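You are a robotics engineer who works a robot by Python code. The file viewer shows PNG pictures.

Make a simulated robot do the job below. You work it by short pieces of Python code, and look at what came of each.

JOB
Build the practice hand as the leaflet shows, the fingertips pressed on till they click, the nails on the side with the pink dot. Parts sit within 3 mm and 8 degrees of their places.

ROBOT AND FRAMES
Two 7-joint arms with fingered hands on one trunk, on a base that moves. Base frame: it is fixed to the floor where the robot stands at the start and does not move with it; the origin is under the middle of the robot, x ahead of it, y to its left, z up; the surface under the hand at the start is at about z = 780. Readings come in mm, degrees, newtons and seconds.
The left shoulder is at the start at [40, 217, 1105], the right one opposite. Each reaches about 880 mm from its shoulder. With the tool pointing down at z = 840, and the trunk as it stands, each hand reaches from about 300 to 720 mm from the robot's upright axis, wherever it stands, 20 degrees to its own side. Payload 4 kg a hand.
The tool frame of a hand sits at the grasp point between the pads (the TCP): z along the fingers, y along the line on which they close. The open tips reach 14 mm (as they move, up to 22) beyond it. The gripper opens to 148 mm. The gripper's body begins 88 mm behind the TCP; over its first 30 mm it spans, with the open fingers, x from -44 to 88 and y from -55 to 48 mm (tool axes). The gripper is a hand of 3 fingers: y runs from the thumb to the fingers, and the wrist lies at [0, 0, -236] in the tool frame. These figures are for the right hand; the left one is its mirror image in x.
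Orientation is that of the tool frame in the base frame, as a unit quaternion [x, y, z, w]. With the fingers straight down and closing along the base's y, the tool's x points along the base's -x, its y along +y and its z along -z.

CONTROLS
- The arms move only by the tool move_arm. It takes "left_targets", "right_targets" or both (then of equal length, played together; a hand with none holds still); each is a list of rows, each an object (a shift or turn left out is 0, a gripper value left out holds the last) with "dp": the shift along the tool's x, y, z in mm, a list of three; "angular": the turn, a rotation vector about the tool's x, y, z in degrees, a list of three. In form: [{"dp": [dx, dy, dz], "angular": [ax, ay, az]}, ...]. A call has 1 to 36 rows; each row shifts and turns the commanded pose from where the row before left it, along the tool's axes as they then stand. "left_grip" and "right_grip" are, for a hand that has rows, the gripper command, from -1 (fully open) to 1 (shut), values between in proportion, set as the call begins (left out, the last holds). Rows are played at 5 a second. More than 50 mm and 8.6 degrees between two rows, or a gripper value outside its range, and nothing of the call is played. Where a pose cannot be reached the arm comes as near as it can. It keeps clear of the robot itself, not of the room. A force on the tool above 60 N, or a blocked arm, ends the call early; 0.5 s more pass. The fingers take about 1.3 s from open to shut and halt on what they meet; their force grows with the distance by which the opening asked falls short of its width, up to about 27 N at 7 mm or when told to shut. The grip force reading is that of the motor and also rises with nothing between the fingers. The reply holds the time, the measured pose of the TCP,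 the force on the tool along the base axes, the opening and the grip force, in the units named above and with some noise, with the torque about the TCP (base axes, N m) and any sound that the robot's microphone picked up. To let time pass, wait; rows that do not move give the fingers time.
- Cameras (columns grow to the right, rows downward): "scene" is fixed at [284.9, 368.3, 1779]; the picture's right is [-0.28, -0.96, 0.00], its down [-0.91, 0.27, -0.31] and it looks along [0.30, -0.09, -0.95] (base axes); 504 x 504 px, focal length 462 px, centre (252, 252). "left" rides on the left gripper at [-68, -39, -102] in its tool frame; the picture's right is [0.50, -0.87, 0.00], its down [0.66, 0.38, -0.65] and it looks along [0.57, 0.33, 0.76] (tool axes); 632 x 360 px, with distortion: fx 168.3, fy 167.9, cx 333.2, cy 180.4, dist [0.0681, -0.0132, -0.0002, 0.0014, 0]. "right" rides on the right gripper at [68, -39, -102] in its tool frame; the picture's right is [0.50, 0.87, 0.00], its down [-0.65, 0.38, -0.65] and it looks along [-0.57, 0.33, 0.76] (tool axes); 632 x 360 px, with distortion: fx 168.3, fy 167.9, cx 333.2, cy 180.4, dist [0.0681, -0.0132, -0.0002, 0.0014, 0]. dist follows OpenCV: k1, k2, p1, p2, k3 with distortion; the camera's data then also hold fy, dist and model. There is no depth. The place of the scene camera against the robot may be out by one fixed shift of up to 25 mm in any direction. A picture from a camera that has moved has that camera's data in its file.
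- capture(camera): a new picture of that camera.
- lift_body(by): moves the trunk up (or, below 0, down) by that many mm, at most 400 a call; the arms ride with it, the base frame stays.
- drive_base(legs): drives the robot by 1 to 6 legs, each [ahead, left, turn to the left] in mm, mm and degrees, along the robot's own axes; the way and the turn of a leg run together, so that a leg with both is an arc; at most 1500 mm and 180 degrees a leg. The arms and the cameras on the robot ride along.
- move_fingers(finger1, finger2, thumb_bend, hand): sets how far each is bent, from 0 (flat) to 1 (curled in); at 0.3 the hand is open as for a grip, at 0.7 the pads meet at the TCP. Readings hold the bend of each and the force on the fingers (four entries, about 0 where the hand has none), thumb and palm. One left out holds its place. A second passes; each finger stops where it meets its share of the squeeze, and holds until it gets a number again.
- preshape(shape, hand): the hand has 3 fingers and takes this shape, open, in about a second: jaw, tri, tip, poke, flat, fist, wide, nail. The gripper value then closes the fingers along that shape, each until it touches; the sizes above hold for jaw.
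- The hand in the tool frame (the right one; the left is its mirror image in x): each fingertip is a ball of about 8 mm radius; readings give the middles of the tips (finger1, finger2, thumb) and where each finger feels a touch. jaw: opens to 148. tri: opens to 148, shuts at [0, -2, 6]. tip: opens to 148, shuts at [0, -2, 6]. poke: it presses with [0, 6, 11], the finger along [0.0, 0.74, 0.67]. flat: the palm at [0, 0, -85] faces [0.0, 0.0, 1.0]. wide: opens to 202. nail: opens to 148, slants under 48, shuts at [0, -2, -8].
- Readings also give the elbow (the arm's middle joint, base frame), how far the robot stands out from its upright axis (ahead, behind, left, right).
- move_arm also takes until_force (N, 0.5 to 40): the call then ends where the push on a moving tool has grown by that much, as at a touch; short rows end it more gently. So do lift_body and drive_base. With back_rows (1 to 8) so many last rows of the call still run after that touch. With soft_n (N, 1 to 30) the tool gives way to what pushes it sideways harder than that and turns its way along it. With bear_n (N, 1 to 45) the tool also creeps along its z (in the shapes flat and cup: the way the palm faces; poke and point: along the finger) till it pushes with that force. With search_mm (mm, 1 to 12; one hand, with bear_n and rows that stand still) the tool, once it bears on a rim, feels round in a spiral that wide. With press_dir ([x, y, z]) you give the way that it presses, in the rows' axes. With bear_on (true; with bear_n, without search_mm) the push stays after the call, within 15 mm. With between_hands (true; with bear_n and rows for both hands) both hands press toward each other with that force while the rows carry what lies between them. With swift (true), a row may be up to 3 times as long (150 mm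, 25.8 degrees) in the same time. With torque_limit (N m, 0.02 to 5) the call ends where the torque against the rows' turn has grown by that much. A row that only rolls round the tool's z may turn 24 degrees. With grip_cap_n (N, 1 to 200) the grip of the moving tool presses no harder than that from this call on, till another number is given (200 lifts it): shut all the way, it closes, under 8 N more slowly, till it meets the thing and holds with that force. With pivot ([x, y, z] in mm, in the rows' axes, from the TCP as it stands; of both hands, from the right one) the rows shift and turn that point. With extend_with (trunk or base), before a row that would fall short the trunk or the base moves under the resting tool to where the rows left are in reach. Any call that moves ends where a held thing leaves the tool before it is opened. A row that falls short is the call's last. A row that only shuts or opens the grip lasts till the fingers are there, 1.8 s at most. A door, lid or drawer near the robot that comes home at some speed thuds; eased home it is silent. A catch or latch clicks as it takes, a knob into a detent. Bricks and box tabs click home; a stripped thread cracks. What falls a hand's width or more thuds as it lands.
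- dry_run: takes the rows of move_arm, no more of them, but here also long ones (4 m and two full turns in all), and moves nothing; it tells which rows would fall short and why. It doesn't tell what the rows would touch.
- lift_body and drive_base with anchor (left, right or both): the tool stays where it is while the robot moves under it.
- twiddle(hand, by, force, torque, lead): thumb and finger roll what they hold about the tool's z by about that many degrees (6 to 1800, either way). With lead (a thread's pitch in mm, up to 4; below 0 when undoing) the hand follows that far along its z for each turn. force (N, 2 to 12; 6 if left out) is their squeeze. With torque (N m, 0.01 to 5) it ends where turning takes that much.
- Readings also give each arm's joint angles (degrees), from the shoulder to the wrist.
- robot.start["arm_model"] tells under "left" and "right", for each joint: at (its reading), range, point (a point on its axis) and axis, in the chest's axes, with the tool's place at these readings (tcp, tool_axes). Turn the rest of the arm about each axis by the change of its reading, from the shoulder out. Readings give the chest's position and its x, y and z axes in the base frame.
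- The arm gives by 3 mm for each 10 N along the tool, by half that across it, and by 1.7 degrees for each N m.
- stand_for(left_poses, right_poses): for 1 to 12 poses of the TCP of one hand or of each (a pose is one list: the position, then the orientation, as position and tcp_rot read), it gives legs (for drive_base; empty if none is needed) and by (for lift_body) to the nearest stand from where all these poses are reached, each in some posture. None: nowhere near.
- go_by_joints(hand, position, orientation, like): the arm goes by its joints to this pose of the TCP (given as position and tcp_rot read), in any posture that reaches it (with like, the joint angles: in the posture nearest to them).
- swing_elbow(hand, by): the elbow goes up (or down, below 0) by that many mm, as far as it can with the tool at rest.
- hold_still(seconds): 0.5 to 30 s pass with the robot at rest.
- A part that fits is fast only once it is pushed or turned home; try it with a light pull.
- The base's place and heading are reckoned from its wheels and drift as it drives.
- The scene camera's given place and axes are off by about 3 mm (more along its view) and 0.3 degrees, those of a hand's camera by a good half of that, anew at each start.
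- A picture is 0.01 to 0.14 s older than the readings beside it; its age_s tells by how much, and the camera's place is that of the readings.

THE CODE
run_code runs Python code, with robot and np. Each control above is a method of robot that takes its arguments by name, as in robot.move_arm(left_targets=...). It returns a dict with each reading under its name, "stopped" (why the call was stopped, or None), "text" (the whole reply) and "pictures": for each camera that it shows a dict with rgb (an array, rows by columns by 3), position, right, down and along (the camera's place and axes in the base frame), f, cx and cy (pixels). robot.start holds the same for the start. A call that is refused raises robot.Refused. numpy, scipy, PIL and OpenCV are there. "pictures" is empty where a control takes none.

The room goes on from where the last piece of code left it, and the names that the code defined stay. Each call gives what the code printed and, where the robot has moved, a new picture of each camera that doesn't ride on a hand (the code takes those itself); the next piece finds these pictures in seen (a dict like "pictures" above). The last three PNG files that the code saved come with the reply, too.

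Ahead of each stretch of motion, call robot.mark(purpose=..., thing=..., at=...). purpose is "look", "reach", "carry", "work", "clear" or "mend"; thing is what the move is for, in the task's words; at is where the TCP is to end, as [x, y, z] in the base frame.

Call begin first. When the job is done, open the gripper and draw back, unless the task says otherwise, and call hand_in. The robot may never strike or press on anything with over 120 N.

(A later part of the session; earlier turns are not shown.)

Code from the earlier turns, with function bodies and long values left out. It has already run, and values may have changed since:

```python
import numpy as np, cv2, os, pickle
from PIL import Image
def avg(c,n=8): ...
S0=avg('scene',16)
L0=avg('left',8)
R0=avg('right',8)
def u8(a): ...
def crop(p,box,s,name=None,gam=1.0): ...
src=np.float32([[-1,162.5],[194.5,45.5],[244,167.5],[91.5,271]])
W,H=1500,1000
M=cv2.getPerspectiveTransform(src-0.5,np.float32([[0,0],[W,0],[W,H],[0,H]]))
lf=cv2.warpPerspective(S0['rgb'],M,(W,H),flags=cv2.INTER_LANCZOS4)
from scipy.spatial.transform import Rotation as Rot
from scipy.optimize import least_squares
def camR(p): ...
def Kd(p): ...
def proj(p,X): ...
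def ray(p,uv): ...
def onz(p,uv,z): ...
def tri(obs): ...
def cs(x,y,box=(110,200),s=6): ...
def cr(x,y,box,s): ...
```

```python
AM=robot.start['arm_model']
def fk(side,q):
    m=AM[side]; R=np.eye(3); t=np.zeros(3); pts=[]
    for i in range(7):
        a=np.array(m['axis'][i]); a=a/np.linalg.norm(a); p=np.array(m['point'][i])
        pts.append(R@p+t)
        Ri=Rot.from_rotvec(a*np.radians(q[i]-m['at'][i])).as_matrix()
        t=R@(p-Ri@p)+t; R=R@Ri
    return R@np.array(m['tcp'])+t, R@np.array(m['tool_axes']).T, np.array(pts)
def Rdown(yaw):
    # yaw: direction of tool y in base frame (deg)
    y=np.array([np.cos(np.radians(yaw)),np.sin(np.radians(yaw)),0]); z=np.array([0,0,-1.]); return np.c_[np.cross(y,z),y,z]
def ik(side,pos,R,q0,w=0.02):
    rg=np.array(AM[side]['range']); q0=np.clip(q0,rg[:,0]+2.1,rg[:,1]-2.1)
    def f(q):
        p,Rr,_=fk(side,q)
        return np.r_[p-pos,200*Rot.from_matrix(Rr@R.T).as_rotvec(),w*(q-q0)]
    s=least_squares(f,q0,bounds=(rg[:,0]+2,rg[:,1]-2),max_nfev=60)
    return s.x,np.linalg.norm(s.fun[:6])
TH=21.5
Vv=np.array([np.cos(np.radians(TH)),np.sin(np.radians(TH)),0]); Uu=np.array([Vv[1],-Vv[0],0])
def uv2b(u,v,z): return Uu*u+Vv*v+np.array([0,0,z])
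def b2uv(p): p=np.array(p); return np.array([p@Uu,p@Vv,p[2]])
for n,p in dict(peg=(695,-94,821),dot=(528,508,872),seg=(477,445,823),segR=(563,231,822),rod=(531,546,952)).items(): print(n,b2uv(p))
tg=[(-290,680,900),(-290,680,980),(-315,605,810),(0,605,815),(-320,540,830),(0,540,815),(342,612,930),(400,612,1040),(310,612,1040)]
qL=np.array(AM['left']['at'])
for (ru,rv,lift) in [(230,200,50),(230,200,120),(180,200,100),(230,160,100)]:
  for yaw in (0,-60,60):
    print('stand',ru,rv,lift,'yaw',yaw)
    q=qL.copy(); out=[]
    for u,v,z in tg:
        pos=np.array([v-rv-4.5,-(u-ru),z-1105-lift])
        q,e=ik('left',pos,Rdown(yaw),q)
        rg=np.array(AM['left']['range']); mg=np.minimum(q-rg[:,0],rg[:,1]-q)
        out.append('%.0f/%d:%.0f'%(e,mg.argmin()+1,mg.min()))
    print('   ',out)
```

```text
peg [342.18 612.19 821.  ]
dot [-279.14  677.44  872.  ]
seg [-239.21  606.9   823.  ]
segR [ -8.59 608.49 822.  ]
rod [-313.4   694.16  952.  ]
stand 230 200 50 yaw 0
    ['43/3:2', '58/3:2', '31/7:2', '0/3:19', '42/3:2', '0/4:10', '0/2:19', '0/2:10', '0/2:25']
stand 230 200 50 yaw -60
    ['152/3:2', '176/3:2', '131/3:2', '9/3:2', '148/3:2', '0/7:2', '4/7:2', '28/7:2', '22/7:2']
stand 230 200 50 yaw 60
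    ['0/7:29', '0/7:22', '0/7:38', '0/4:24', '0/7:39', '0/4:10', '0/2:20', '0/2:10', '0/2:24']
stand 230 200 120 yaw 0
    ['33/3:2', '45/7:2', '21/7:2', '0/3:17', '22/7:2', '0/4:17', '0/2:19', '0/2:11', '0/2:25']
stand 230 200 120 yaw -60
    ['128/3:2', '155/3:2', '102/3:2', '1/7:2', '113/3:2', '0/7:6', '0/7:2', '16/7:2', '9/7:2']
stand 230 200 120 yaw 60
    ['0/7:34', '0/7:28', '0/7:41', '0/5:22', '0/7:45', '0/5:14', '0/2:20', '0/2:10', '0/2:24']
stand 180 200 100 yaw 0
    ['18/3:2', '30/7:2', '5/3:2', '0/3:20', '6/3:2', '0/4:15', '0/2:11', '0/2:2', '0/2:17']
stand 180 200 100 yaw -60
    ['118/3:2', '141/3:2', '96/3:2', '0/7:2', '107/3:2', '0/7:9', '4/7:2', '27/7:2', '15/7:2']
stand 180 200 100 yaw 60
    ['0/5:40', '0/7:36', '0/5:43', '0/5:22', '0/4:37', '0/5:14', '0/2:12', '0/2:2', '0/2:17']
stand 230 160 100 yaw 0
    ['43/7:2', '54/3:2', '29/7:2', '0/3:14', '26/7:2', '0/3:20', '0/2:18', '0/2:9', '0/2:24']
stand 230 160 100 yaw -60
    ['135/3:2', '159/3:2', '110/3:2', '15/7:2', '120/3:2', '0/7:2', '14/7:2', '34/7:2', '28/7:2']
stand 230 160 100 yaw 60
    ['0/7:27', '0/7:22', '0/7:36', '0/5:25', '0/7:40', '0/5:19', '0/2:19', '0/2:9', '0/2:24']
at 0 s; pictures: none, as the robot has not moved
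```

```python
rg=np.array(AM['left']['range'])
for (ru,rv,lift) in [(230,190,100),(260,190,100),(230,190,170),(260,160,130)]:
  for yaw in (120,180,240,300):
    q=qL.copy(); out=[]
    q[6]+=yaw-90
    for u,v,z in tg:
        pos=np.array([v-rv-4.5,-(u-ru),z-1105-lift])
        q,e=ik('left',pos,Rdown(yaw),q)
        mg=np.minimum(q-rg[:,0],rg[:,1]-q)
        out.append('%.0f/%d:%.0f q7=%.0f'%(e,mg.argmin()+1,mg.min(),q[6]))
    print(ru,rv,lift,yaw,out)
print(fk('left',q)[2],q)
```

```text
230 190 100 120 ['0/5:40 q7=-81', '0/5:36 q7=-87', '0/5:47 q7=-73', '0/5:23 q7=-24', '0/5:46 q7=-70', '0/5:16 q7=-16', '0/2:20 q7=-9', '0/2:10 q7=-15', '0/2:24 q7=-12']
230 190 100 180 ['0/5:40 q7=-21', '0/5:36 q7=-27', '0/5:47 q7=-13', '0/5:23 q7=36', '0/5:46 q7=-10', '0/5:16 q7=44', '0/2:20 q7=51', '0/2:10 q7=45', '0/2:24 q7=48']
230 190 100 240 ['0/5:40 q7=39', '0/5:36 q7=33', '0/5:47 q7=47', '0/5:23 q7=96', '0/5:46 q7=50', '0/5:16 q7=104', '0/2:20 q7=111', '0/2:10 q7=105', '0/2:24 q7=108']
230 190 100 300 ['0/5:40 q7=99', '0/5:36 q7=93', '0/5:47 q7=107', '0/7:16 q7=156', '0/5:46 q7=110', '0/7:8 q7=164', '0/7:2 q7=170', '0/7:8 q7=164', '0/7:5 q7=167']
260 190 100 120 ['0/5:40 q7=-87', '0/5:36 q7=-93', '0/5:49 q7=-80', '0/5:24 q7=-28', '0/5:49 q7=-76', '0/4:17 q7=-21', '0/5:23 q7=-9', '0/2:15 q7=-13', '0/2:29 q7=-13']
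260 190 100 180 ['0/5:40 q7=-27', '0/5:36 q7=-33', '0/5:49 q7=-20', '0/5:24 q7=32', '0/5:49 q7=-16', '0/4:17 q7=39', '0/5:23 q7=51', '0/2:15 q7=47', '0/2:29 q7=47']
260 190 100 240 ['0/5:40 q7=33', '0/5:36 q7=27', '0/5:49 q7=40', '0/5:24 q7=92', '0/5:49 q7=44', '0/4:17 q7=99', '0/5:23 q7=111', '0/2:15 q7=107', '0/2:29 q7=107']
260 190 100 300 ['0/5:40 q7=93', '0/5:36 q7=87', '0/5:49 q7=100', '0/7:20 q7=152', '0/5:49 q7=104', '0/7:13 q7=159', '0/7:2 q7=170', '0/7:6 q7=166', '0/7:6 q7=166']
230 190 170 120 ['0/5:42 q7=-79', '0/5:39 q7=-82', '0/5:48 q7=-73', '0/5:17 q7=-25', '0/5:48 q7=-67', '0/5:10 q7=-18', '0/5:15 q7=-11', '0/2:10 q7=-14', '0/5:22 q7=-12']
230 190 170 180 ['0/5:42 q7=-19', '0/5:39 q7=-22', '0/5:48 q7=-13', '0/5:17 q7=35', '0/5:48 q7=-7', '0/5:10 q7=42', '0/5:15 q7=49', '0/2:10 q7=46', '0/5:22 q7=48']
230 190 170 240 ['0/5:42 q7=41', '0/5:39 q7=38', '0/5:48 q7=47', '0/5:17 q7=95', '0/5:48 q7=53', '0/5:10 q7=102', '0/5:15 q7=109', '0/2:10 q7=106', '0/5:22 q7=108']
230 190 170 300 ['0/5:42 q7=101', '0/5:39 q7=98', '0/5:48 q7=107', '0/7:17 q7=155', '0/5:48 q7=113', '0/7:10 q7=162', '0/7:3 q7=169', '0/7:6 q7=166', '0/7:4 q7=168']
260 160 130 120 ['0/5:41 q7=-91', '0/5:37 q7=-95', '0/5:49 q7=-84', '0/5:22 q7=-33', '0/5:48 q7=-78', '0/5:16 q7=-26', '0/5:19 q7=-16', '0/2:14 q7=-20', '0/5:26 q7=-19']
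260 160 130 180 ['0/5:41 q7=-31', '0/5:37 q7=-35', '0/5:49 q7=-24', '0/5:22 q7=27', '0/5:48 q7=-18', '0/5:16 q7=34', '0/5:19 q7=44', '0/2:14 q7=40', '0/5:26 q7=41']
260 160 130 240 ['0/5:41 q7=29', '0/5:37 q7=25', '0/5:49 q7=36', '0/5:22 q7=87', '0/5:48 q7=42', '0/5:16 q7=94', '0/5:19 q7=104', '0/2:14 q7=100', '0/5:26 q7=101']
260 160 130 300 ['0/5:41 q7=89', '0/5:37 q7=85', '0/5:49 q7=96', '0/5:22 q7=147', '0/5:48 q7=102', '0/5:16 q7=154', '0/7:8 q7=164', '0/7:12 q7=160', '0/7:11 q7=161']
[[ 35.3  144.8    1.2 ]
 [ 35.3  214.9    1.3 ]
 [144.25 225.19  -5.3 ]
 [401.44 220.04 -14.66]
 [436.57 134.6    1.99]
 [447.55 -49.93  40.71]
 [447.54 -49.94 -14.29]] [  86.27    5.4   -77.9    92.67 -138.28  127.35  161.29]
at 0 s; pictures: none, as the robot has not moved
```

```python
print('leg foot',b2uv(onz(R0,(265,50),0)[0]), 'other', b2uv(onz(R0,(485,93),0)[0]))
r=robot.capture(camera='left'); print(r.keys())
ps=[robot.capture(camera='left')['pictures']['left'] for i in range(8)]
print(np.array([np.r_[p['position'],p['along']*1000] for p in ps]))
# robot column front at table height from scene picture
for uv,z in [((150+550/3,100+930/3),150),((150+790/3,100+910/3),700),((150+460/3,100+1000/3),100)]: print(onz(S0,uv,z))
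```

```text
leg foot [500.89 476.37   0.  ] other [-751.88  506.47    0.  ]
dict_keys(['stopped', 'text', 'taken', 'pictures'])
[[ 418.   247.3 1111.9 -567.1  326.2 -756.3]
 [ 418.   247.3 1111.9 -567.1  326.2 -756.3]
 [ 418.   247.3 1111.9 -567.1  326.2 -756.3]
 [ 418.   247.3 1111.9 -567.1  326.2 -756.3]
 [ 418.   247.3 1111.9 -567.1  326.2 -756.3]
 [ 418.   247.3 1111.9 -567.1  326.2 -756.3]
 [ 418.   247.3 1111.9 -567.1  326.2 -756.3]
 [ 418.   247.3 1111.9 -567.1  326.2 -756.3]]
[[188.82 113.96 150.  ]]
[[184.59  24.94 700.  ]]
[[143.83 228.56 100.  ]]
at 0 s; pictures: none, as the robot has not moved
```

```python
ST={}
def keep(r):
    for k,v in r.items():
        if k not in('pictures','text'): ST[k]=v
    return r
def show(r,side='left'):
    print('t',r.get('time'),'stop',r['stopped'],'| pos',r.get(side+'_position'),'F',r.get(side+'_ft_force'),'gap',r.get(side+'_finger_gap'),'gf',r.get(side+'_grasp_force'))
robot.mark(purpose='reach',thing='palm',at=[560,160,1090])
r=keep(robot.lift_body(by=80)); show(r)
r=keep(robot.drive_base(legs=[[228,-205,21.3]])); print(r['text'])
L1=avg('left',6); R1=avg('right',6)
crop(L1,(0,0,632,360),2,'a.png');crop(R1,(0,0,632,360),2,'b.png')
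```

```text
t 1.7 stop None | pos [352.2, 286.4, 1085.9] F [0.1, -0.4, -0.9] gap 148.0 gf 0.2
time: 4.2
left_position: [487.3, 234.4, 1086.9]
left_tcp_rot: [-0.184, 0.983, 0.0, -0.001]
left_ft_force: [-0.3, 0.2, 0.7]
left_moment: [0.02, 0.0, 0.01]
left_finger_gap: 148.0
left_grasp_force: 0.1
left_shape: jaw
left_bend: [0.3, 0.3, 0.3]
left_finger forces: [0.0, 0.0, 0.0, 0.0, 0.0, 0.0]
left_fingertips: [[-70.8, 40.9, 6.5], [71.5, 40.7, 6.1], [0.3, -82.0, 5.9]]
left_joint angles: [101.2, 61.1, -73.2, 128.2, -119.9, 136.4, -70.3]
left_elbow: [288.9, 415.3, 1234.1]
right_position: [682.6, 13.9, 1092.4]
right_tcp_rot: [-0.183, 0.983, 0.0, -0.002]
right_ft_force: [0.0, -1.4, 0.2]
right_moment: [0.02, -0.01, -0.01]
right_finger_gap: 147.9
right_grasp_force: 0.0
right_shape: jaw
right_bend: [0.3, 0.3, 0.3]
right_finger forces: [0.0, 0.0, 0.0, 0.0, 0.0, 0.1]
right_fingertips: [[70.7, 40.6, 6.6], [-71.0, 41.1, 5.7], [-0.8, -81.6, 5.8]]
right_joint angles: [109.0, 12.0, -88.9, 93.6, -109.2, 114.8, 134.6]
right_elbow: [712.4, -264.6, 1304.8]
trunk travel left (down, up): [-356.0, 149.0]
robot x, y, heading: [258.2, -162.3, 21.5]
stands out: [537.0, 276.0, 593.0, 317.0]
chest position: [266.3, -156.8, 1185.1]
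chest axes: [[0.9317, 0.3632, -0.0052], [-0.3632, 0.9317, -0.0007], [0.0046, 0.0025, 1.0]]
at 4 s; pictures: scene, a.png, b.png
```

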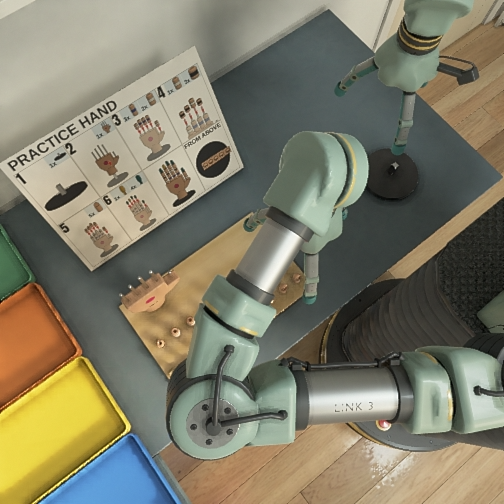

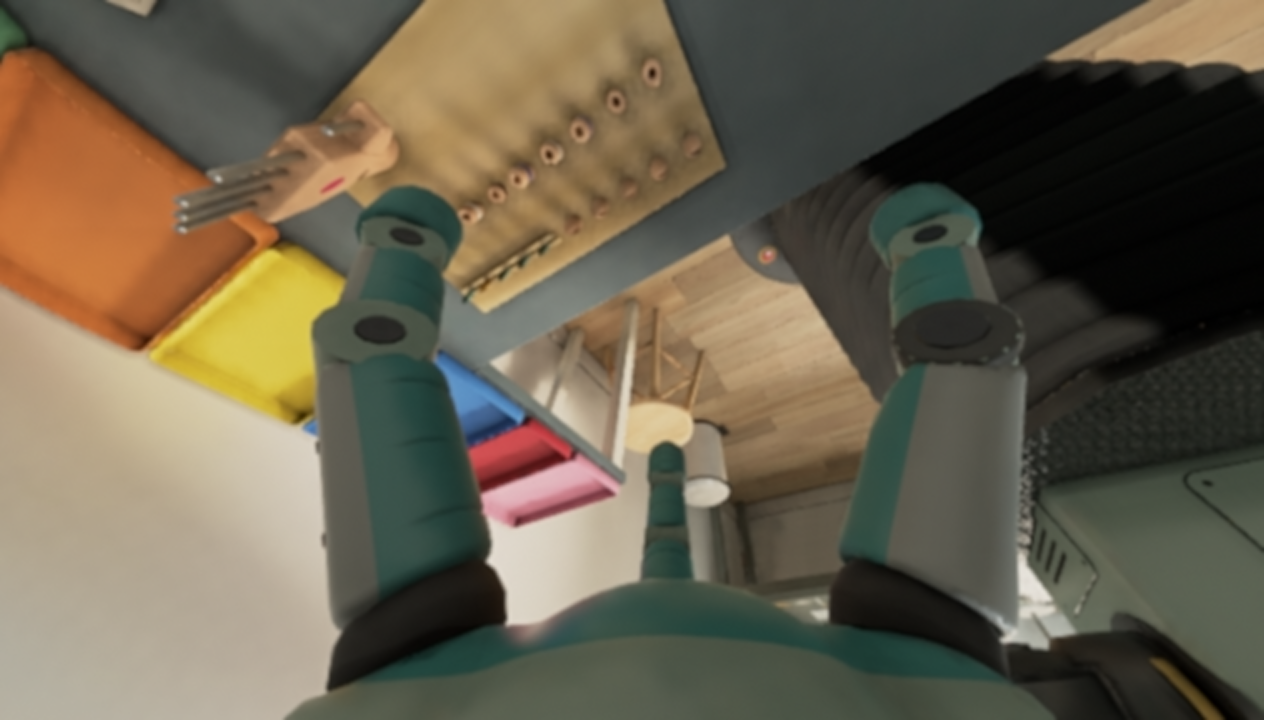

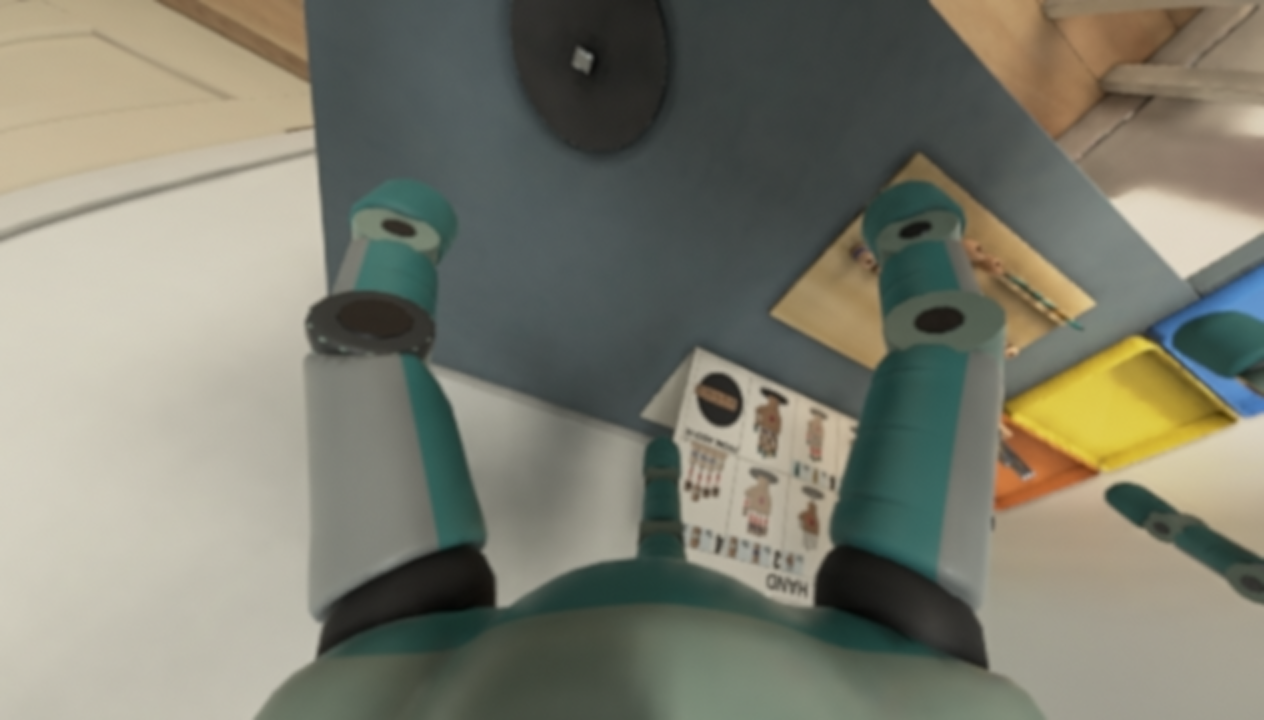

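```python
WB=np.array([Uu,Vv,[0,0,1.]])   # base -> work frame (u right, v ahead)
def camW(p):
    q=dict(p)
    for k in('position','right','down','along'): q[k]=WB@np.array(p[k])
    return q
def cap(c,n=4): return camW(avg(c,n))
def poseW(side,r=None):
    r=r or ST
    return WB@np.array(r[side+'_position']), WB@Rot.from_quat(r[side+'_tcp_rot']).as_matrix()
def Rw(yaw): return Rdown(yaw+90)      # yaw of tool y from +v, ccw
def yawof(R): return (np.degrees(np.arctan2(R[1,1],R[0,1]))-90)%360
from scipy.spatial.transform import Slerp
def path(p0,R0,wps,vmax=45,wmax=7.5,acc=14,blend=25,n=None,vend=0):
    # wps: list of (pos,R or None); rounded polyline, turned evenly along the way
    P=[np.array(p0,float)]+[np.array(w[0],float) for w in wps]
    pts=[P[0]]; idx=[0]
    for i in range(1,len(P)-1):
        a=P[i-1]-P[i]; b=P[i+1]-P[i]; la,lb=np.linalg.norm(a),np.linalg.norm(b)
        bl=wps[i-1][2] if len(wps[i-1])>2 else blend
        A=P[i]+a/la*min(bl,la*(.9 if i==1 else .5)); B=P[i]+b/lb*min(bl,lb*(.9 if i==len(P)-2 else .5))
        for t in np.linspace(0,1,11): pts.append((1-t)**2*A+2*t*(1-t)*P[i]+t*t*B)
        idx.append(len(pts)-6)
    pts.append(P[-1]); idx.append(len(pts)-1); pts=np.array(pts)
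    s=np.r_[0,np.cumsum(np.linalg.norm(np.diff(pts,axis=0),axis=1)+1e-6)]
    ks=[0.];Rs=[R0]
    for i,w in enumerate(wps):
        if w[1] is not None: ks.append(s[idx[i+1]]);Rs.append(w[1])
    if ks[-1]<s[-1]-1e-9: ks.append(s[-1]);Rs.append(Rs[-1])
    sl=Slerp(ks,Rot.from_matrix(Rs))
    ss=np.linspace(0,s[-1],600); pp=np.c_[[np.interp(ss,s,pts[:,k]) for k in range(3)]].T; rr=sl(np.clip(ss,0,ks[-1]))
    dl=np.maximum(np.diff(ss),np.degrees((rr[:-1].inv()*rr[1:]).magnitude())*vmax/wmax); l=np.r_[0,np.cumsum(dl)]
    v=np.minimum(vmax,np.minimum(np.sqrt(2*acc*(l+.02)),np.sqrt(2*acc*.8*(l[-1]-l+.02))))
    t=np.r_[0,np.cumsum(dl/((v[1:]+v[:-1])/2))]
    N=n or max(1,int(np.ceil(t[-1])))
    sk=np.clip(np.interp(np.linspace(0,t[-1],N+1),t,ss),0,ks[-1])
    return np.c_[[np.interp(sk,s,pts[:,k]) for k in range(3)]].T, sl(sk).as_matrix()
def rows(pp,RR):
    return [{'dp':(RR[i].T@(pp[i+1]-pp[i])).round(3).tolist(),'angular':np.degrees(Rot.from_matrix(RR[i].T@RR[i+1]).as_rotvec()).round(3).tolist()} for i in range(len(pp)-1)]
def Robs(az,pitch=0):
    d=np.array([-np.sin(np.radians(az))*np.cos(np.radians(pitch)),np.cos(np.radians(az))*np.cos(np.radians(pitch)),-np.sin(np.radians(pitch))])
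    up=np.array([0,0,1.])-d*d[2]; up/=np.linalg.norm(up)
    a=np.array([68,-39,0.])/78.39; T=np.c_[a,np.cross([0,0,1],a),[0,0,1]]
    return np.c_[up,np.cross(d,up),d]@T.T
CH=WB@np.array(ST['chest position']); CA=WB@np.array(ST['chest axes']).T
print(CH,CA)
def ikW(side,p,R,q): return ik(side,CA.T@(p-CH),CA.T@R,q)
L1=camW(L1);R1=camW(R1);S0w=camW(S0);L0w=camW(L0);R0w=camW(R0)
print('peg',onz(R1,(291.3,30),821))
pr,Rr=poseW('right')
for az in (15,25,35,45):
  for pitch in (0,):
    R=Robs(az,pitch); cam=np.array([350,612,1020.])-R[:,2]*165; cam[2]=1020
    p=cam-R@np.array([68,-39,-102.])
    pp,RR=path(pr,Rr,[((pr+p)/2+np.array([40,-30,40]),None,100),(p,R)])
    q=np.array(ST['right_joint angles']); em=0
    for a,b in zip(pp,RR):
        q,e=ikW('right',a,b,q); em=max(em,e)
    print(az,p,len(pp),q,em,(CA@fk('right',q)[2][3]+CH))
    print(robot.dry_run(right_targets=rows(pp,RR))['text'])
```

```text
[ 243.49  190.3  1185.1 ] [[ 0.   -1.   -0.  ]
 [ 1.    0.    0.01]
 [-0.01 -0.    1.  ]]
peg [[333.57 604.05 821.  ]]
15 [366.31 551.15 941.61] 28 [ 117.59  -21.   -140.35  142.   -162.    118.35   76.19] 157.90443678992276 [ 314.17  532.31 1319.68]
right hand would fall short: row 17, 18, 19, 20, 21, 22, 23, 24, 25, 26 (row 17: joint 4 at its end (1 is at the shoulder); short by 10.0 mm and 7.0 degrees; the last pose is in reach with the trunk moved by 50.0 mm; with extend_with the robot looks for a place from which the rows are in reach)
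right fingertips at the last pose, as now bent (base frame): [[690.0, -193.0, 985.0], [649.0, -136.0, 862.0], [606.0, -79.0, 985.0]]
25 [376.62 554.9  941.61] 29 [ 120.32  -21.   -142.21  142.   -162.    110.41   76.12] 182.47926830880715 [ 314.87  526.12 1333.77]
right hand would fall short: row 16, 17, 18, 19, 20, 21, 22, 23, 24, 25, 26, 27 (row 16: joint 4 at its end (1 is at the shoulder); short by 11.0 mm and 7.0 degrees; another posture of the arm reaches the last pose; with extend_with the robot looks for a place from which the rows are in reach)
right fingertips at the last pose, as now bent (base frame): [[706.0, -193.0, 985.0], [655.0, -144.0, 862.0], [603.0, -95.0, 985.0]]
35 [386.14 560.39 941.61] 28 [   9.06  -21.     58.26  130.95 -162.    151.25  170.  ] 59.752075056784754 [354.83 295.56 842.5 ]
every row is in reach
right fingertips at the last pose, as now bent (base frame): [[722.0, -189.0, 985.0], [663.0, -150.0, 862.0], [604.0, -111.0, 984.0]]
45 [394.55 567.45 941.61] 28 [   9.8   -21.     56.57  128.   -162.    151.77  170.  ] 29.391535775531946 [354.4  300.72 843.74]
every row is in reach
right fingertips at the last pose, as now bent (base frame): [[736.0, -183.0, 985.0], [672.0, -155.0, 862.0], [606.0, -126.0, 985.0]]
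at 4 s; pictures: scene
```

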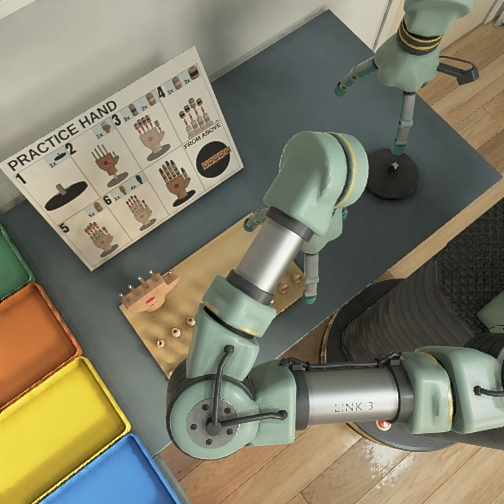

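```python
rgR=np.array(AM['right']['range']); rng=np.random.default_rng(0)
for az in (30,40):
    R=Robs(az,0); cam=np.array([345,604,1020.])-R[:,2]*170; cam[2]=1020
    p=cam-R@np.array([68,-39,-102.]); print(az,p)
    sols=[]
    for i in range(40):
        q,e=ikW('right',p,R,rng.uniform(rgR[:,0]+10,rgR[:,1]-10))
        if e<1: sols.append(q)
    for q in sorted(sols,key=lambda q:q[2]): print('  ',q.round(0),(CA@fk('right',q)[2][3]+CH).round(0),np.minimum(q-rgR[:,0],rgR[:,1]-q).min().round())
```

```text
30 [379.   545.11 941.61]
40 [388.71 551.91 941.61]
   [  74.   58. -145.  139.  -56.  -81.  -95.] [ 763.  417. 1104.] 2.0
   [  72.   59. -142.  139.   79.   78.   40.] [ 767.  408. 1100.] 5.0
   [  65.   63. -132.  139.  -59.  -70. -100.] [ 778.  382. 1088.] 5.0
   [  60.   65. -125.  139.  -60.  -66. -102.] [ 782.  368. 1081.] 5.0
   [  60.   65. -125.  139.  -60.  -66. -102.] [ 782.  368. 1081.] 5.0
   [  60.   65. -125.  139.   83.   66.   42.] [ 783.  367. 1081.] 5.0
   [  58.   65. -123.  139.  -61.  -65. -103.] [ 784.  363. 1078.] 5.0
   [  53.   67. -116.  139.  -62.  -61. -105.] [ 787.  351. 1072.] 5.0
   [  50.   67. -113.  139.   86.   59.   42.] [ 788.  344. 1068.] 5.0
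   [  48.   67. -111.  139.  -63.  -58. -106.] [ 788.  340. 1066.] 5.0
   [  47.   68. -109.  139.   86.   58.   43.] [ 789.  338. 1065.] 5.0
   [  46.   68. -109.  139.  -63.  -57. -107.] [ 789.  337. 1064.] 5.0
   [  23.   68.  -80.  139.  -65.  -45. -114.] [ 790.  292. 1038.] 5.0
   [ 22.  68. -79. 139.  92.  44.  43.] [ 790.  290. 1037.] 5.0
   [ 22.  68. -79. 139.  92.  44.  43.] [ 790.  290. 1037.] 5.0
   [  21.   68.  -78.  139.  -65.  -44. -114.] [ 790.  289. 1036.] 5.0
   [ 21.  68. -78. 139.  92.  44.  43.] [ 790.  289. 1036.] 5.0
   [ 15.  67. -70. 139.  94.  40.  42.] [ 788.  276. 1028.] 5.0
   [  9.  66. -63. 139.  96.  37.  42.] [ 786.  263. 1019.] 5.0
   [-13.  57. -33. 139. 115.  18.  31.] [759. 201. 973.] 5.0
   [-17.  53. -26. 139. 133.  12.  14.] [743. 180. 956.] 5.0
   [ -18.   51.  -23.  139.  -32.  -10. -170.] [738. 174. 950.] 2.0
   [ -22.   44.  -16.  139. -158.    9.  -55.] [711. 151. 928.] 5.0
   [ -23.   42.  -13.  139. -143.   11.  -72.] [701. 144. 920.] 5.0
   [ -24.   36.   -8.  139. -124.   18.  -96.] [674. 129. 902.] 5.0
   [-24.  35.  -7. 139.  67. -19.  92.] [669. 127. 900.] 5.0
   [-25.  29.  -2. 139.  78. -28.  85.] [638. 116. 883.] 5.0
   [-25.  28.  -1. 139.  79. -29.  84.] [630. 114. 880.] 5.0
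   [-24.  17.   7. 139.  88. -45.  82.] [569. 107. 856.] 5.0
   [-24.  12.  10. 139.  91. -52.  81.] [543. 108. 848.] 5.0
   [ -23.    9.   12.  139. -117.   56. -128.] [527. 110. 844.] 5.0
   [-14. -14.  32. 139. 107. -93.  88.] [390. 163. 832.] 5.0
   [-14. -14.  32. 139. 107. -94.  88.] [388. 165. 832.] 5.0
   [ 168.  122.  145.  139.  -58.  -20. -137.] [762. 204. 977.] 2.0
   [168. 122. 145. 139. 112.  20.  33.] [762. 204. 976.] 2.0
at 4 s; pictures: none, as the robot has not moved
```

```python
print('cabinet',onz(R0w,(65,120),0))
crop(L1,(70,0,380,170),5,'a.png')
crop(R1,(245,0,345,90),10,'b.png',0.7)
print(onz(L1,(167,92.5),872), onz(L1,(190,75),785), onz(L1,(362,83.5),783),onz(L1,(242,156),783),onz(R1,(460,77),783),onz(R1,(547.5,151),783),onz(R1,(386,157),783))
print(b2uv((690.1,250,784)),b2uv((347.8,515.4,781)))
R=Robs(40,0); cam=np.array([340,604,1020.])-R[:,2]*180; cam[2]=1020
pObs=cam-R@np.array([68,-39,-102.]); RObs=R; print(pObs)
q,e=ikW('right',pObs,RObs,np.array([50,67,-113,139,86,59,42.])); print(q,e)
pp,RR=path(pr,Rr,[((pr+pObs)/2+np.array([60,-30,50]),None,100),(pObs,RObs)])
print(len(pp),Rot.from_matrix(RObs@Rr.T).as_rotvec(degrees=True))
print(robot.dry_run(right_targets=rows(pp,RR)))
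```

```text
cabinet [[1768.21 1046.67    0.  ]]
[[-280.13  673.32  872.  ]] [[-283.97  687.39  785.  ]] [[  9.52 503.92 783.  ]] [[-353.47  508.1   783.  ]] [[ 11.73 507.12 783.  ]] [[-343.5   509.89  783.  ]] [[ 11.46 726.72 783.  ]]
[ 20.32 733.71 784.  ] [-352.07  512.49  781.  ]
[390.14 544.25 941.61]
[  48.91   67.68 -113.18  139.23   84.53   60.05   41.91] 0.0005430764354674533
28 [ -69.6   100.19 -121.83]
{'stopped': None, 'text': 'every row is in reach\nright fingertips at the last pose, as now bent (base frame): [[711.0, -193.0, 985.0], [649.0, -159.0, 862.0], [586.0, -125.0, 985.0]]', 'every row is in reach': '', 'right fingertips at the last pose, as now bent (base frame)': [[711.0, -193.0, 985.0], [649.0, -159.0, 862.0], [586.0, -125.0, 985.0]], 'pictures': {}}
at 4 s; pictures: scene, a.png, b.png
```

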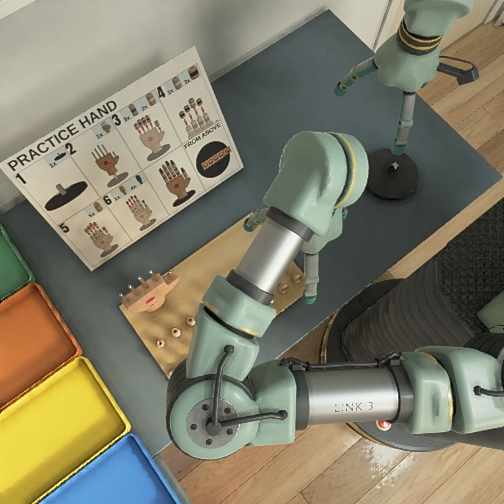

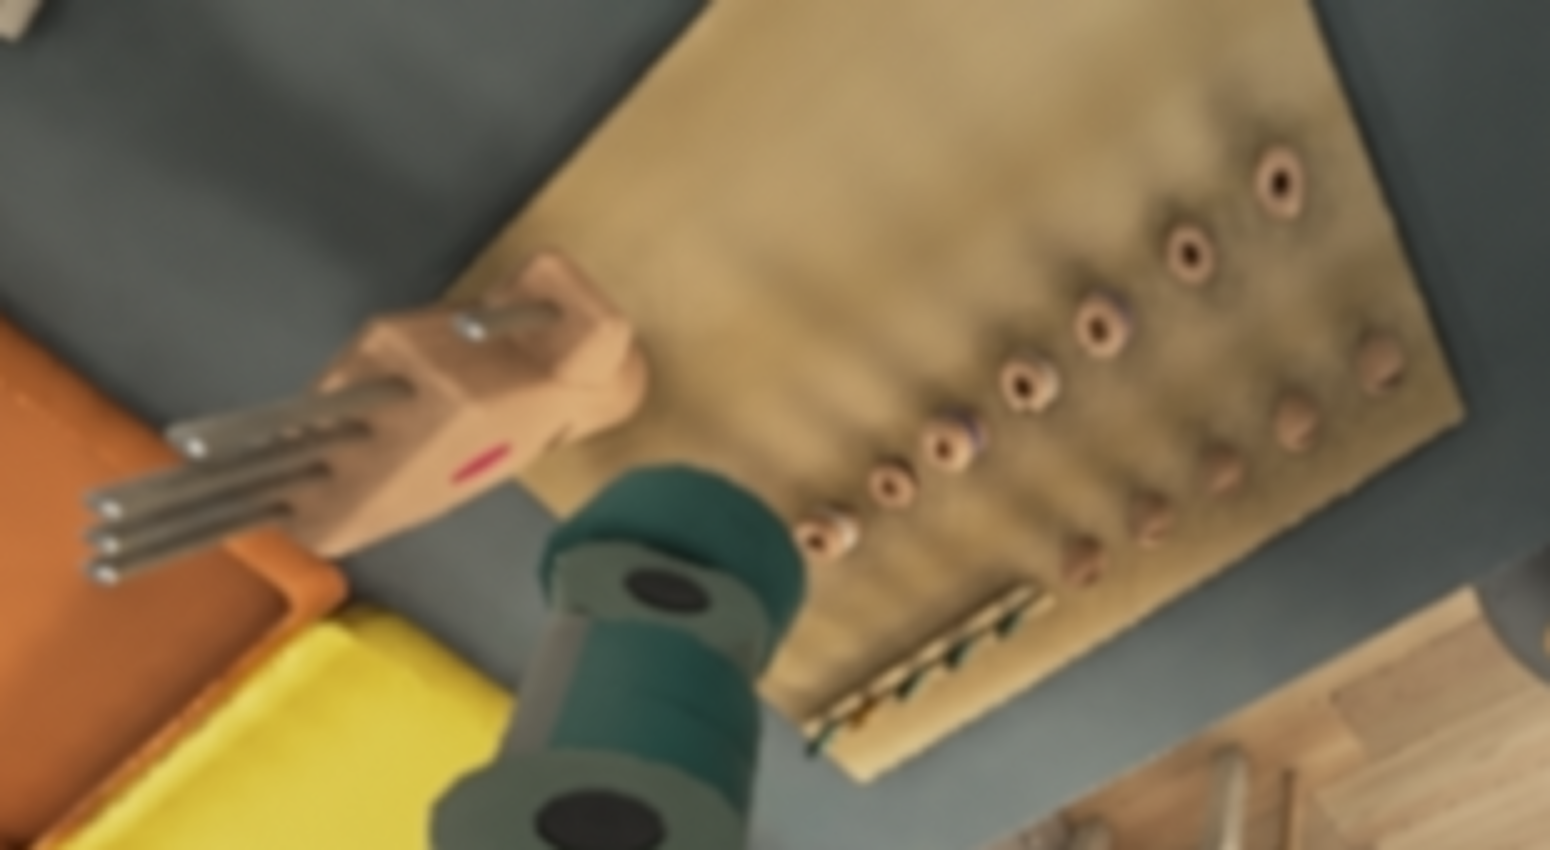

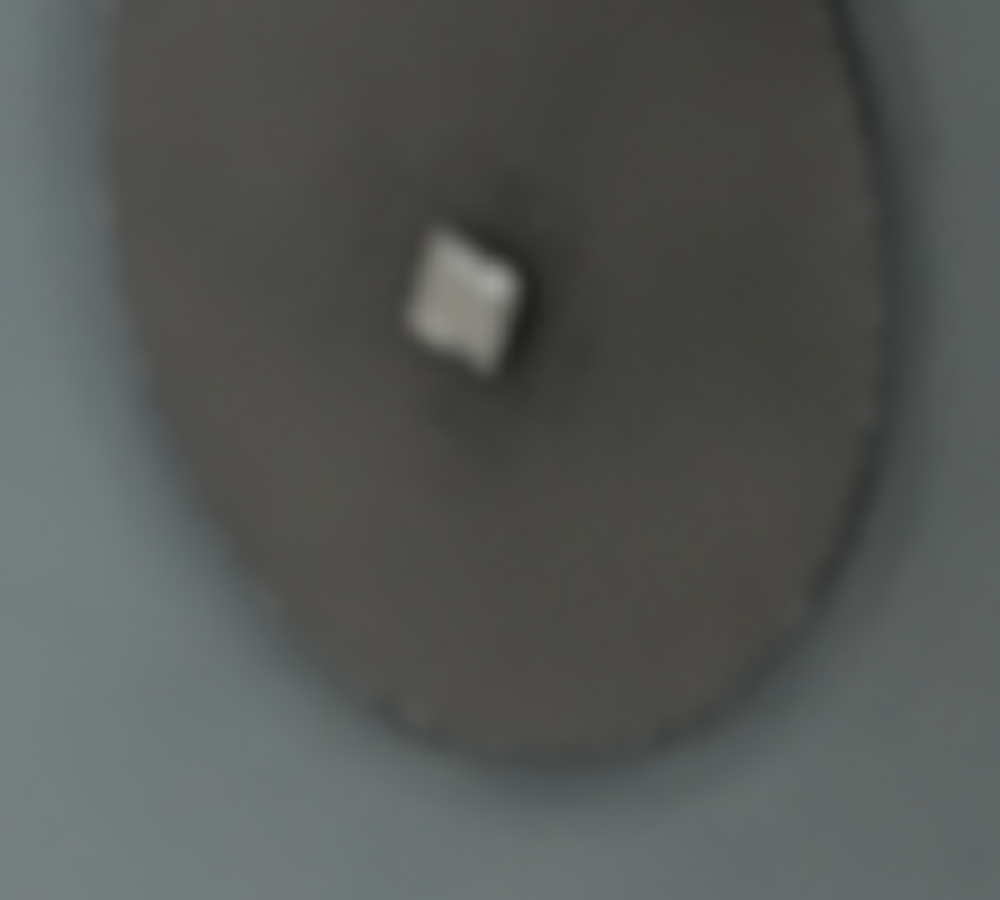

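```python
from PIL import ImageDraw
def ortho(p,o,a1,a2,w,h,s,grid=0,gam=1.0,gain=1.0):
    # picture resampled on plane through o; a1 to the right, a2 up; half sizes w,h mm; s px/mm
    xs=(np.arange(int(2*w*s))+.5)/s-w; ys=h-(np.arange(int(2*h*s))+.5)/s
    X=np.array(o,float)+xs[None,:,None]*np.array(a1,float)+ys[:,None,None]*np.array(a2,float)
    uv=proj(p,X.reshape(-1,3)).reshape(len(ys),len(xs),2).astype(np.float32)
    im=cv2.remap(p['rgb'].astype(np.float32),uv[...,0]+PO,uv[...,1]+PO,cv2.INTER_CUBIC)
    im=u8(255*(np.clip(im*gain,0,255)/255)**gam)
    if grid:
        I=Image.fromarray(im); d=ImageDraw.Draw(I)
        for g in np.arange(-int(w/grid),int(w/grid)+1)*grid:
            for k in np.arange(-int(h/grid),int(h/grid)+1)*grid:
                x,y=(g+w)*s,(h-k)*s; c=(255,255,0) if g==0 and k==0 else (0,255,255)
                d.line([x-2,y,x+2,y],fill=c); d.line([x,y-2,x,y+2],fill=c)
        im=np.array(I)
    return im
PO=0.0
def top(p,c,w,h,s,**k): return ortho(p,c,(1,0,0),(0,1,0),w,h,s,**k)
def save(n,*ims):
    H=max(i.shape[0] for i in ims); Image.fromarray(np.hstack([np.pad(i,((0,H-i.shape[0]),(0,4),(0,0))) for i in ims])).save(n)
save('a.png',top(R1,(333.6,604,821),20,20,14,grid=5),top(S0w,onz(S0w,cr(545,362,(350,135),12),821)[0],20,20,14,grid=5),top(R0w,onz(R0w,cr(400,538,(200,120),10),821)[0],20,20,14,grid=5))
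save('b.png',top(R1,(333.6,604,790),70,70,5,grid=10),top(S0w,onz(S0w,cr(485,460,(350,135),12),790)[0],70,70,5,grid=10))
```

```text
at 4 s; pictures: a.png, b.png
```

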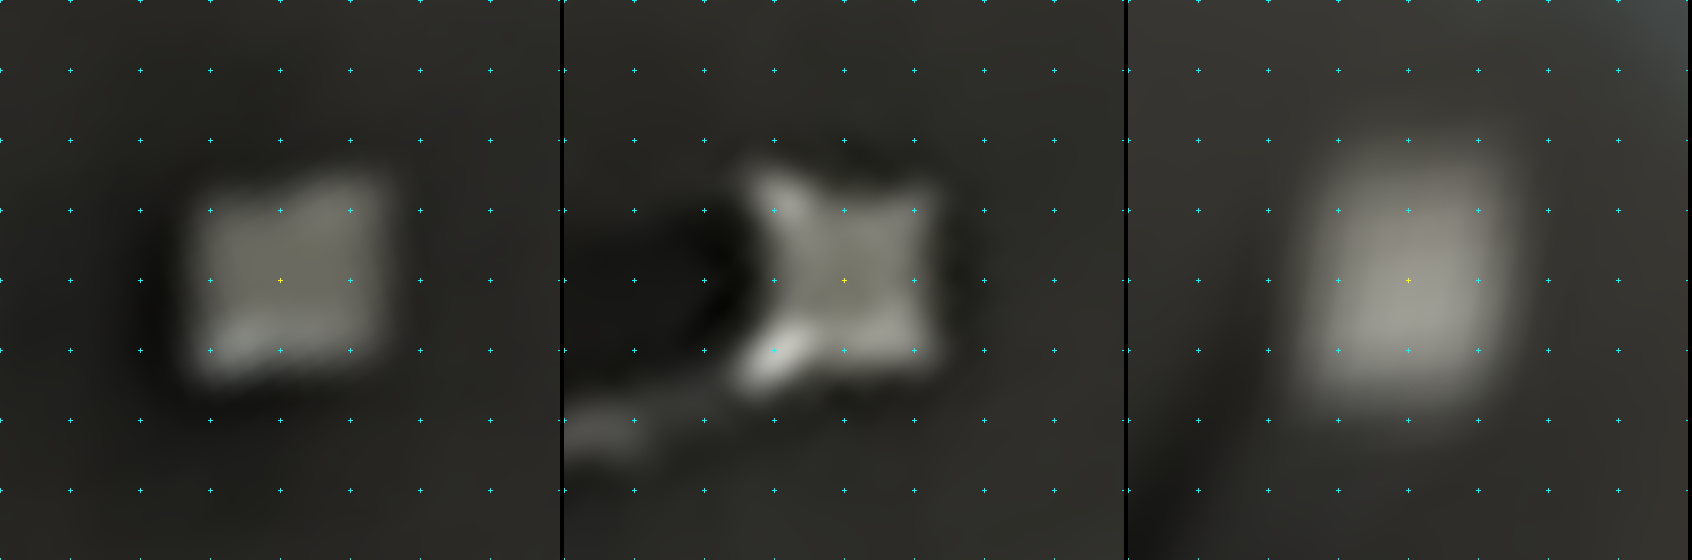

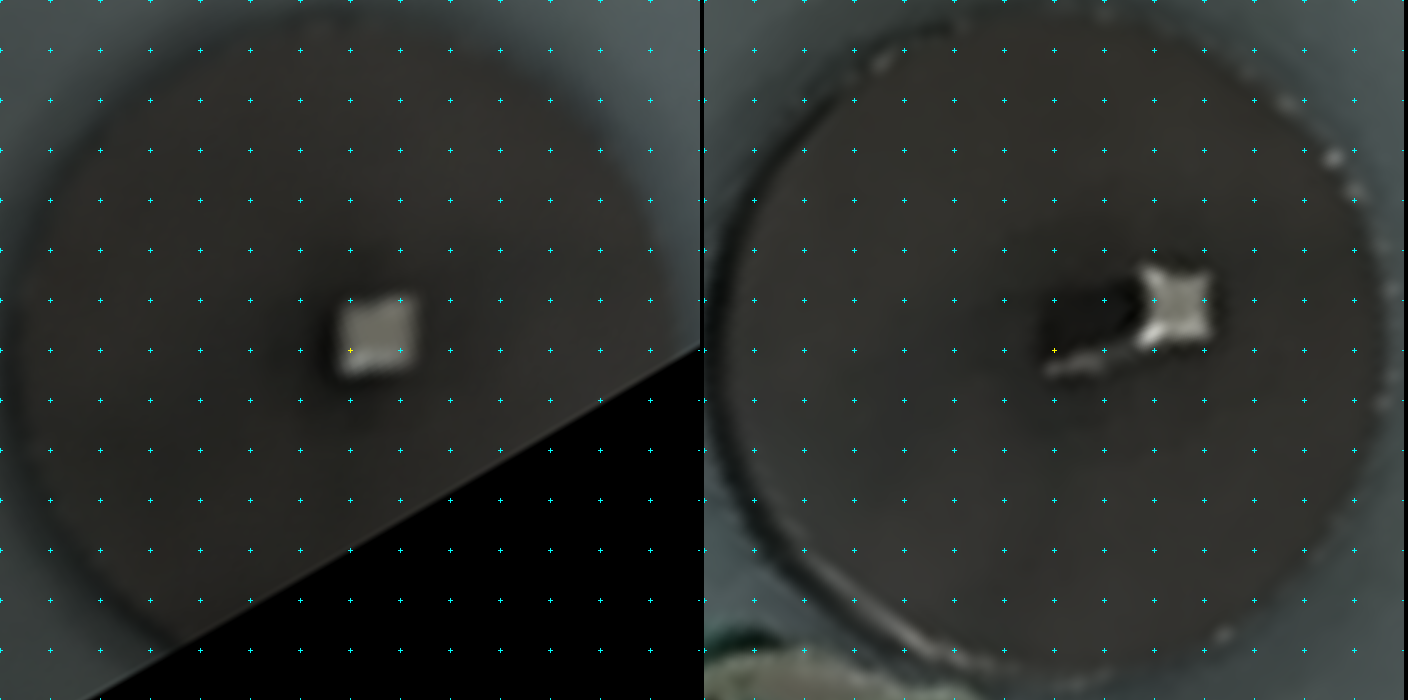

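```python
def mark(purpose,thing,pW): robot.mark(purpose=purpose,thing=thing,at=(WB.T@np.array(pW,float)).round(1).tolist())
pl,Rl=poseW('left'); pr,Rr=poseW('right')
ppR,RRR=path(pr,Rr,[((pr+pObs)/2+np.array([60,-30,50]),None,100),(pObs,RObs)])
tgt=np.array([-283,680,1010.])
ppL,RRL=path(pl,Rl,[(np.array([-200,640,1060.]),None,100),(tgt,Rw(180))],n=len(ppR)-1)
d=robot.dry_run(left_targets=rows(ppL,RRL),right_targets=rows(ppR,RRR)); print(d['text'])
print('leaflet foot',onz(S0w,[(91.5,271),(244,167.5)],780))
if 'short' not in d['text']:
    mark('reach','palm',tgt)
    r=keep(robot.move_arm(left_targets=rows(ppL,RRL),right_targets=rows(ppR,RRR))); print(r['text'])
    CMD={'left':(ppL[-1],RRL[-1]),'right':(ppR[-1],RRR[-1])}
    print(poseW('left'),poseW('right'))
    L2=cap('left',6); R2=cap('right',6)
    crop(L2,(0,0,632,360),2,'a.png');crop(R2,(0,0,632,360),2,'b.png')
```

```text
every row is in reach
left fingertips at the last pose, as now bent (base frame): [[462.0, 562.0, 1005.0], [514.0, 430.0, 1005.0], [602.0, 542.0, 1005.0]]
right fingertips at the last pose, as now bent (base frame): [[711.0, -193.0, 985.0], [649.0, -159.0, 862.0], [586.0, -125.0, 985.0]]
leaflet foot [[-349.41  843.83  780.  ]
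 [  78.96  840.11  780.  ]]
time: 12.3
left_position: [526.4, 509.0, 1011.0]
left_tcp_rot: [0.827, -0.562, 0.002, 0.003]
left_ft_force: [-0.4, -0.5, 0.4]
left_moment: [-0.01, -0.01, 0.03]
left_finger_gap: 148.0
left_grasp_force: 0.1
left_shape: jaw
left_bend: [0.3, 0.3, 0.3]
left_finger forces: [0.0, 0.0, 0.0, 0.0, 0.1, 0.0]
left_fingertips: [[-70.8, 40.9, 6.5], [71.5, 40.7, 6.1], [0.3, -82.0, 5.9]]
left_joint angles: [89.9, 66.2, -77.1, 75.3, -138.9, 128.2, -36.8]
left_elbow: [261.7, 418.8, 1191.9]
right_position: [646.4, -164.1, 943.5]
right_tcp_rot: [0.681, 0.192, 0.493, -0.506]
right_ft_force: [-0.6, -0.1, -0.2]
right_moment: [0.02, 0.02, 0.01]
right_finger_gap: 147.9
right_grasp_force: 0.0
right_shape: jaw
right_bend: [0.3, 0.3, 0.3]
right_finger forces: [0.1, 0.1, 0.0, 0.0, 0.0, 0.0]
right_fingertips: [[70.7, 40.6, 6.6], [-71.0, 41.1, 5.7], [-0.8, -81.6, 5.8]]
right_joint angles: [-26.2, 41.7, -10.8, 140.4, 48.4, -11.6, 108.3]
right_elbow: [376.3, -603.8, 922.5]
left joints allow a turn about the tool's z of: [140.0, -220.0]
right joints allow a turn about the tool's z of: [90.0, -360.0]
trunk travel left (down, up): [-356.0, 149.0]
robot x, y, heading: [258.2, -162.2, 21.5]
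stands out: [581.0, 276.0, 623.0, 532.0]
chest position: [262.8, -156.3, 1185.2]
chest axes: [[0.9316, 0.3634, -0.0025], [-0.3634, 0.9316, -0.0009], [0.0021, 0.0017, 1.0]]
(array([-280.66,  676.32, 1011.  ]), array([[ 1.  ,  0.  ,  0.01],
       [ 0.  , -1.  , -0.  ],
       [ 0.01,  0.  , -1.  ]])) (array([389.59, 541.28, 943.5 ]), array([[ 0.38,  0.66, -0.64],
       [ 0.32,  0.56,  0.77],
       [ 0.87, -0.5 , -0.  ]]))
at 12 s; pictures: scene, a.png, b.png
```

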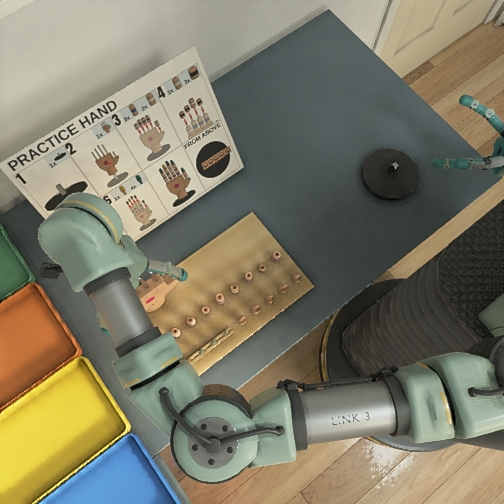

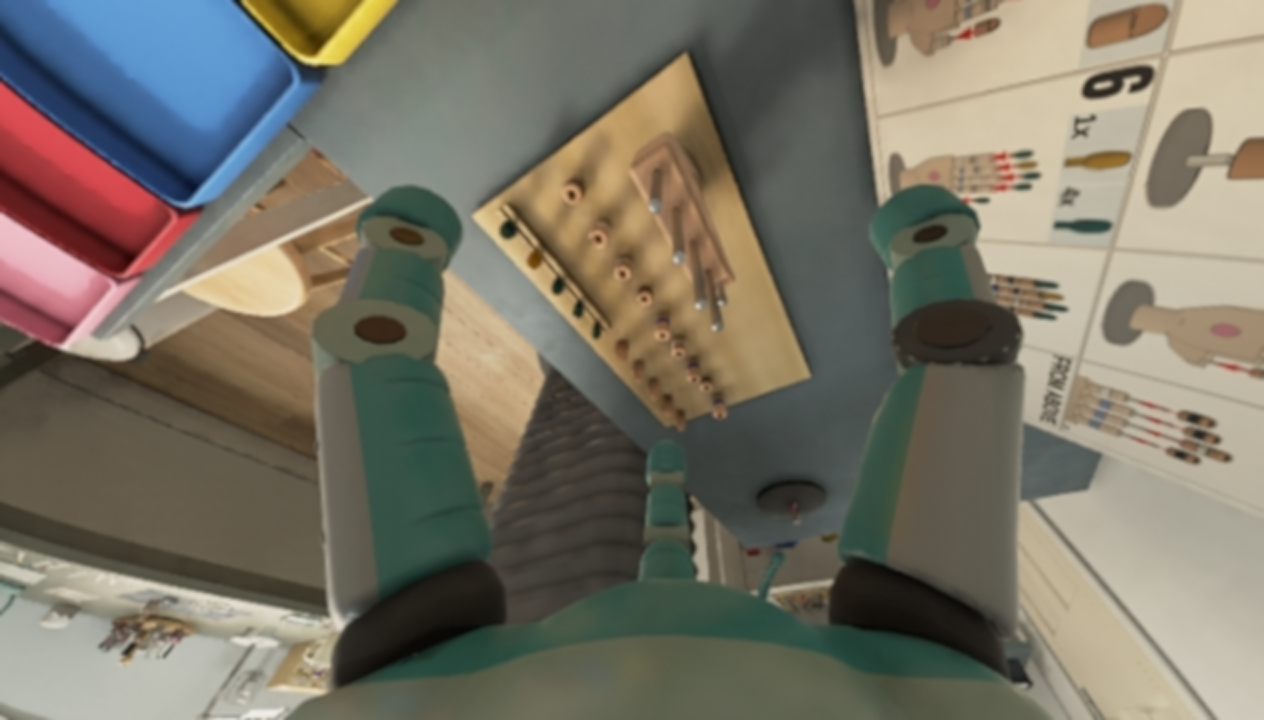

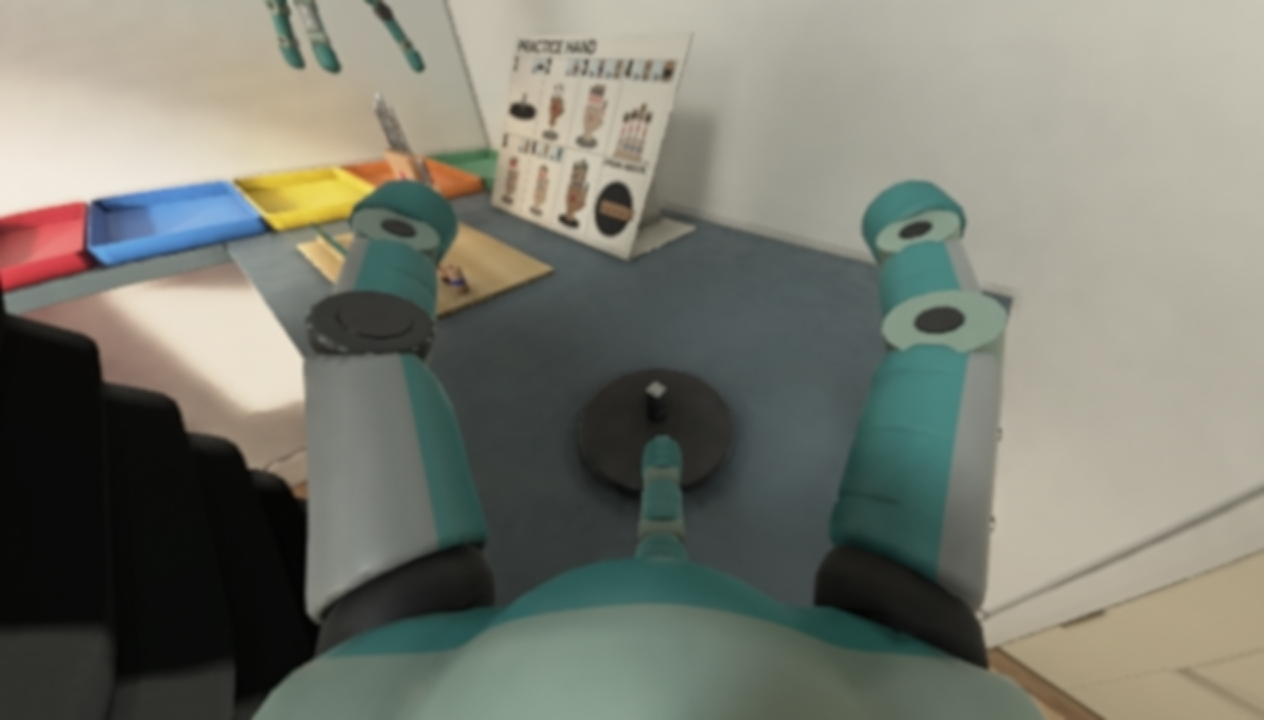

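```python
S2=cap('scene',8)
crop(L2,(230,20,420,220),6,'a.png')
crop(S2,(165,240,320,380),8,'b.png')
c=crop(L2,(420,0,632,250),5); save('c.png',np.rot90(c,1).copy())
```

```text
at 12 s; pictures: a.png, b.png, c.png
```

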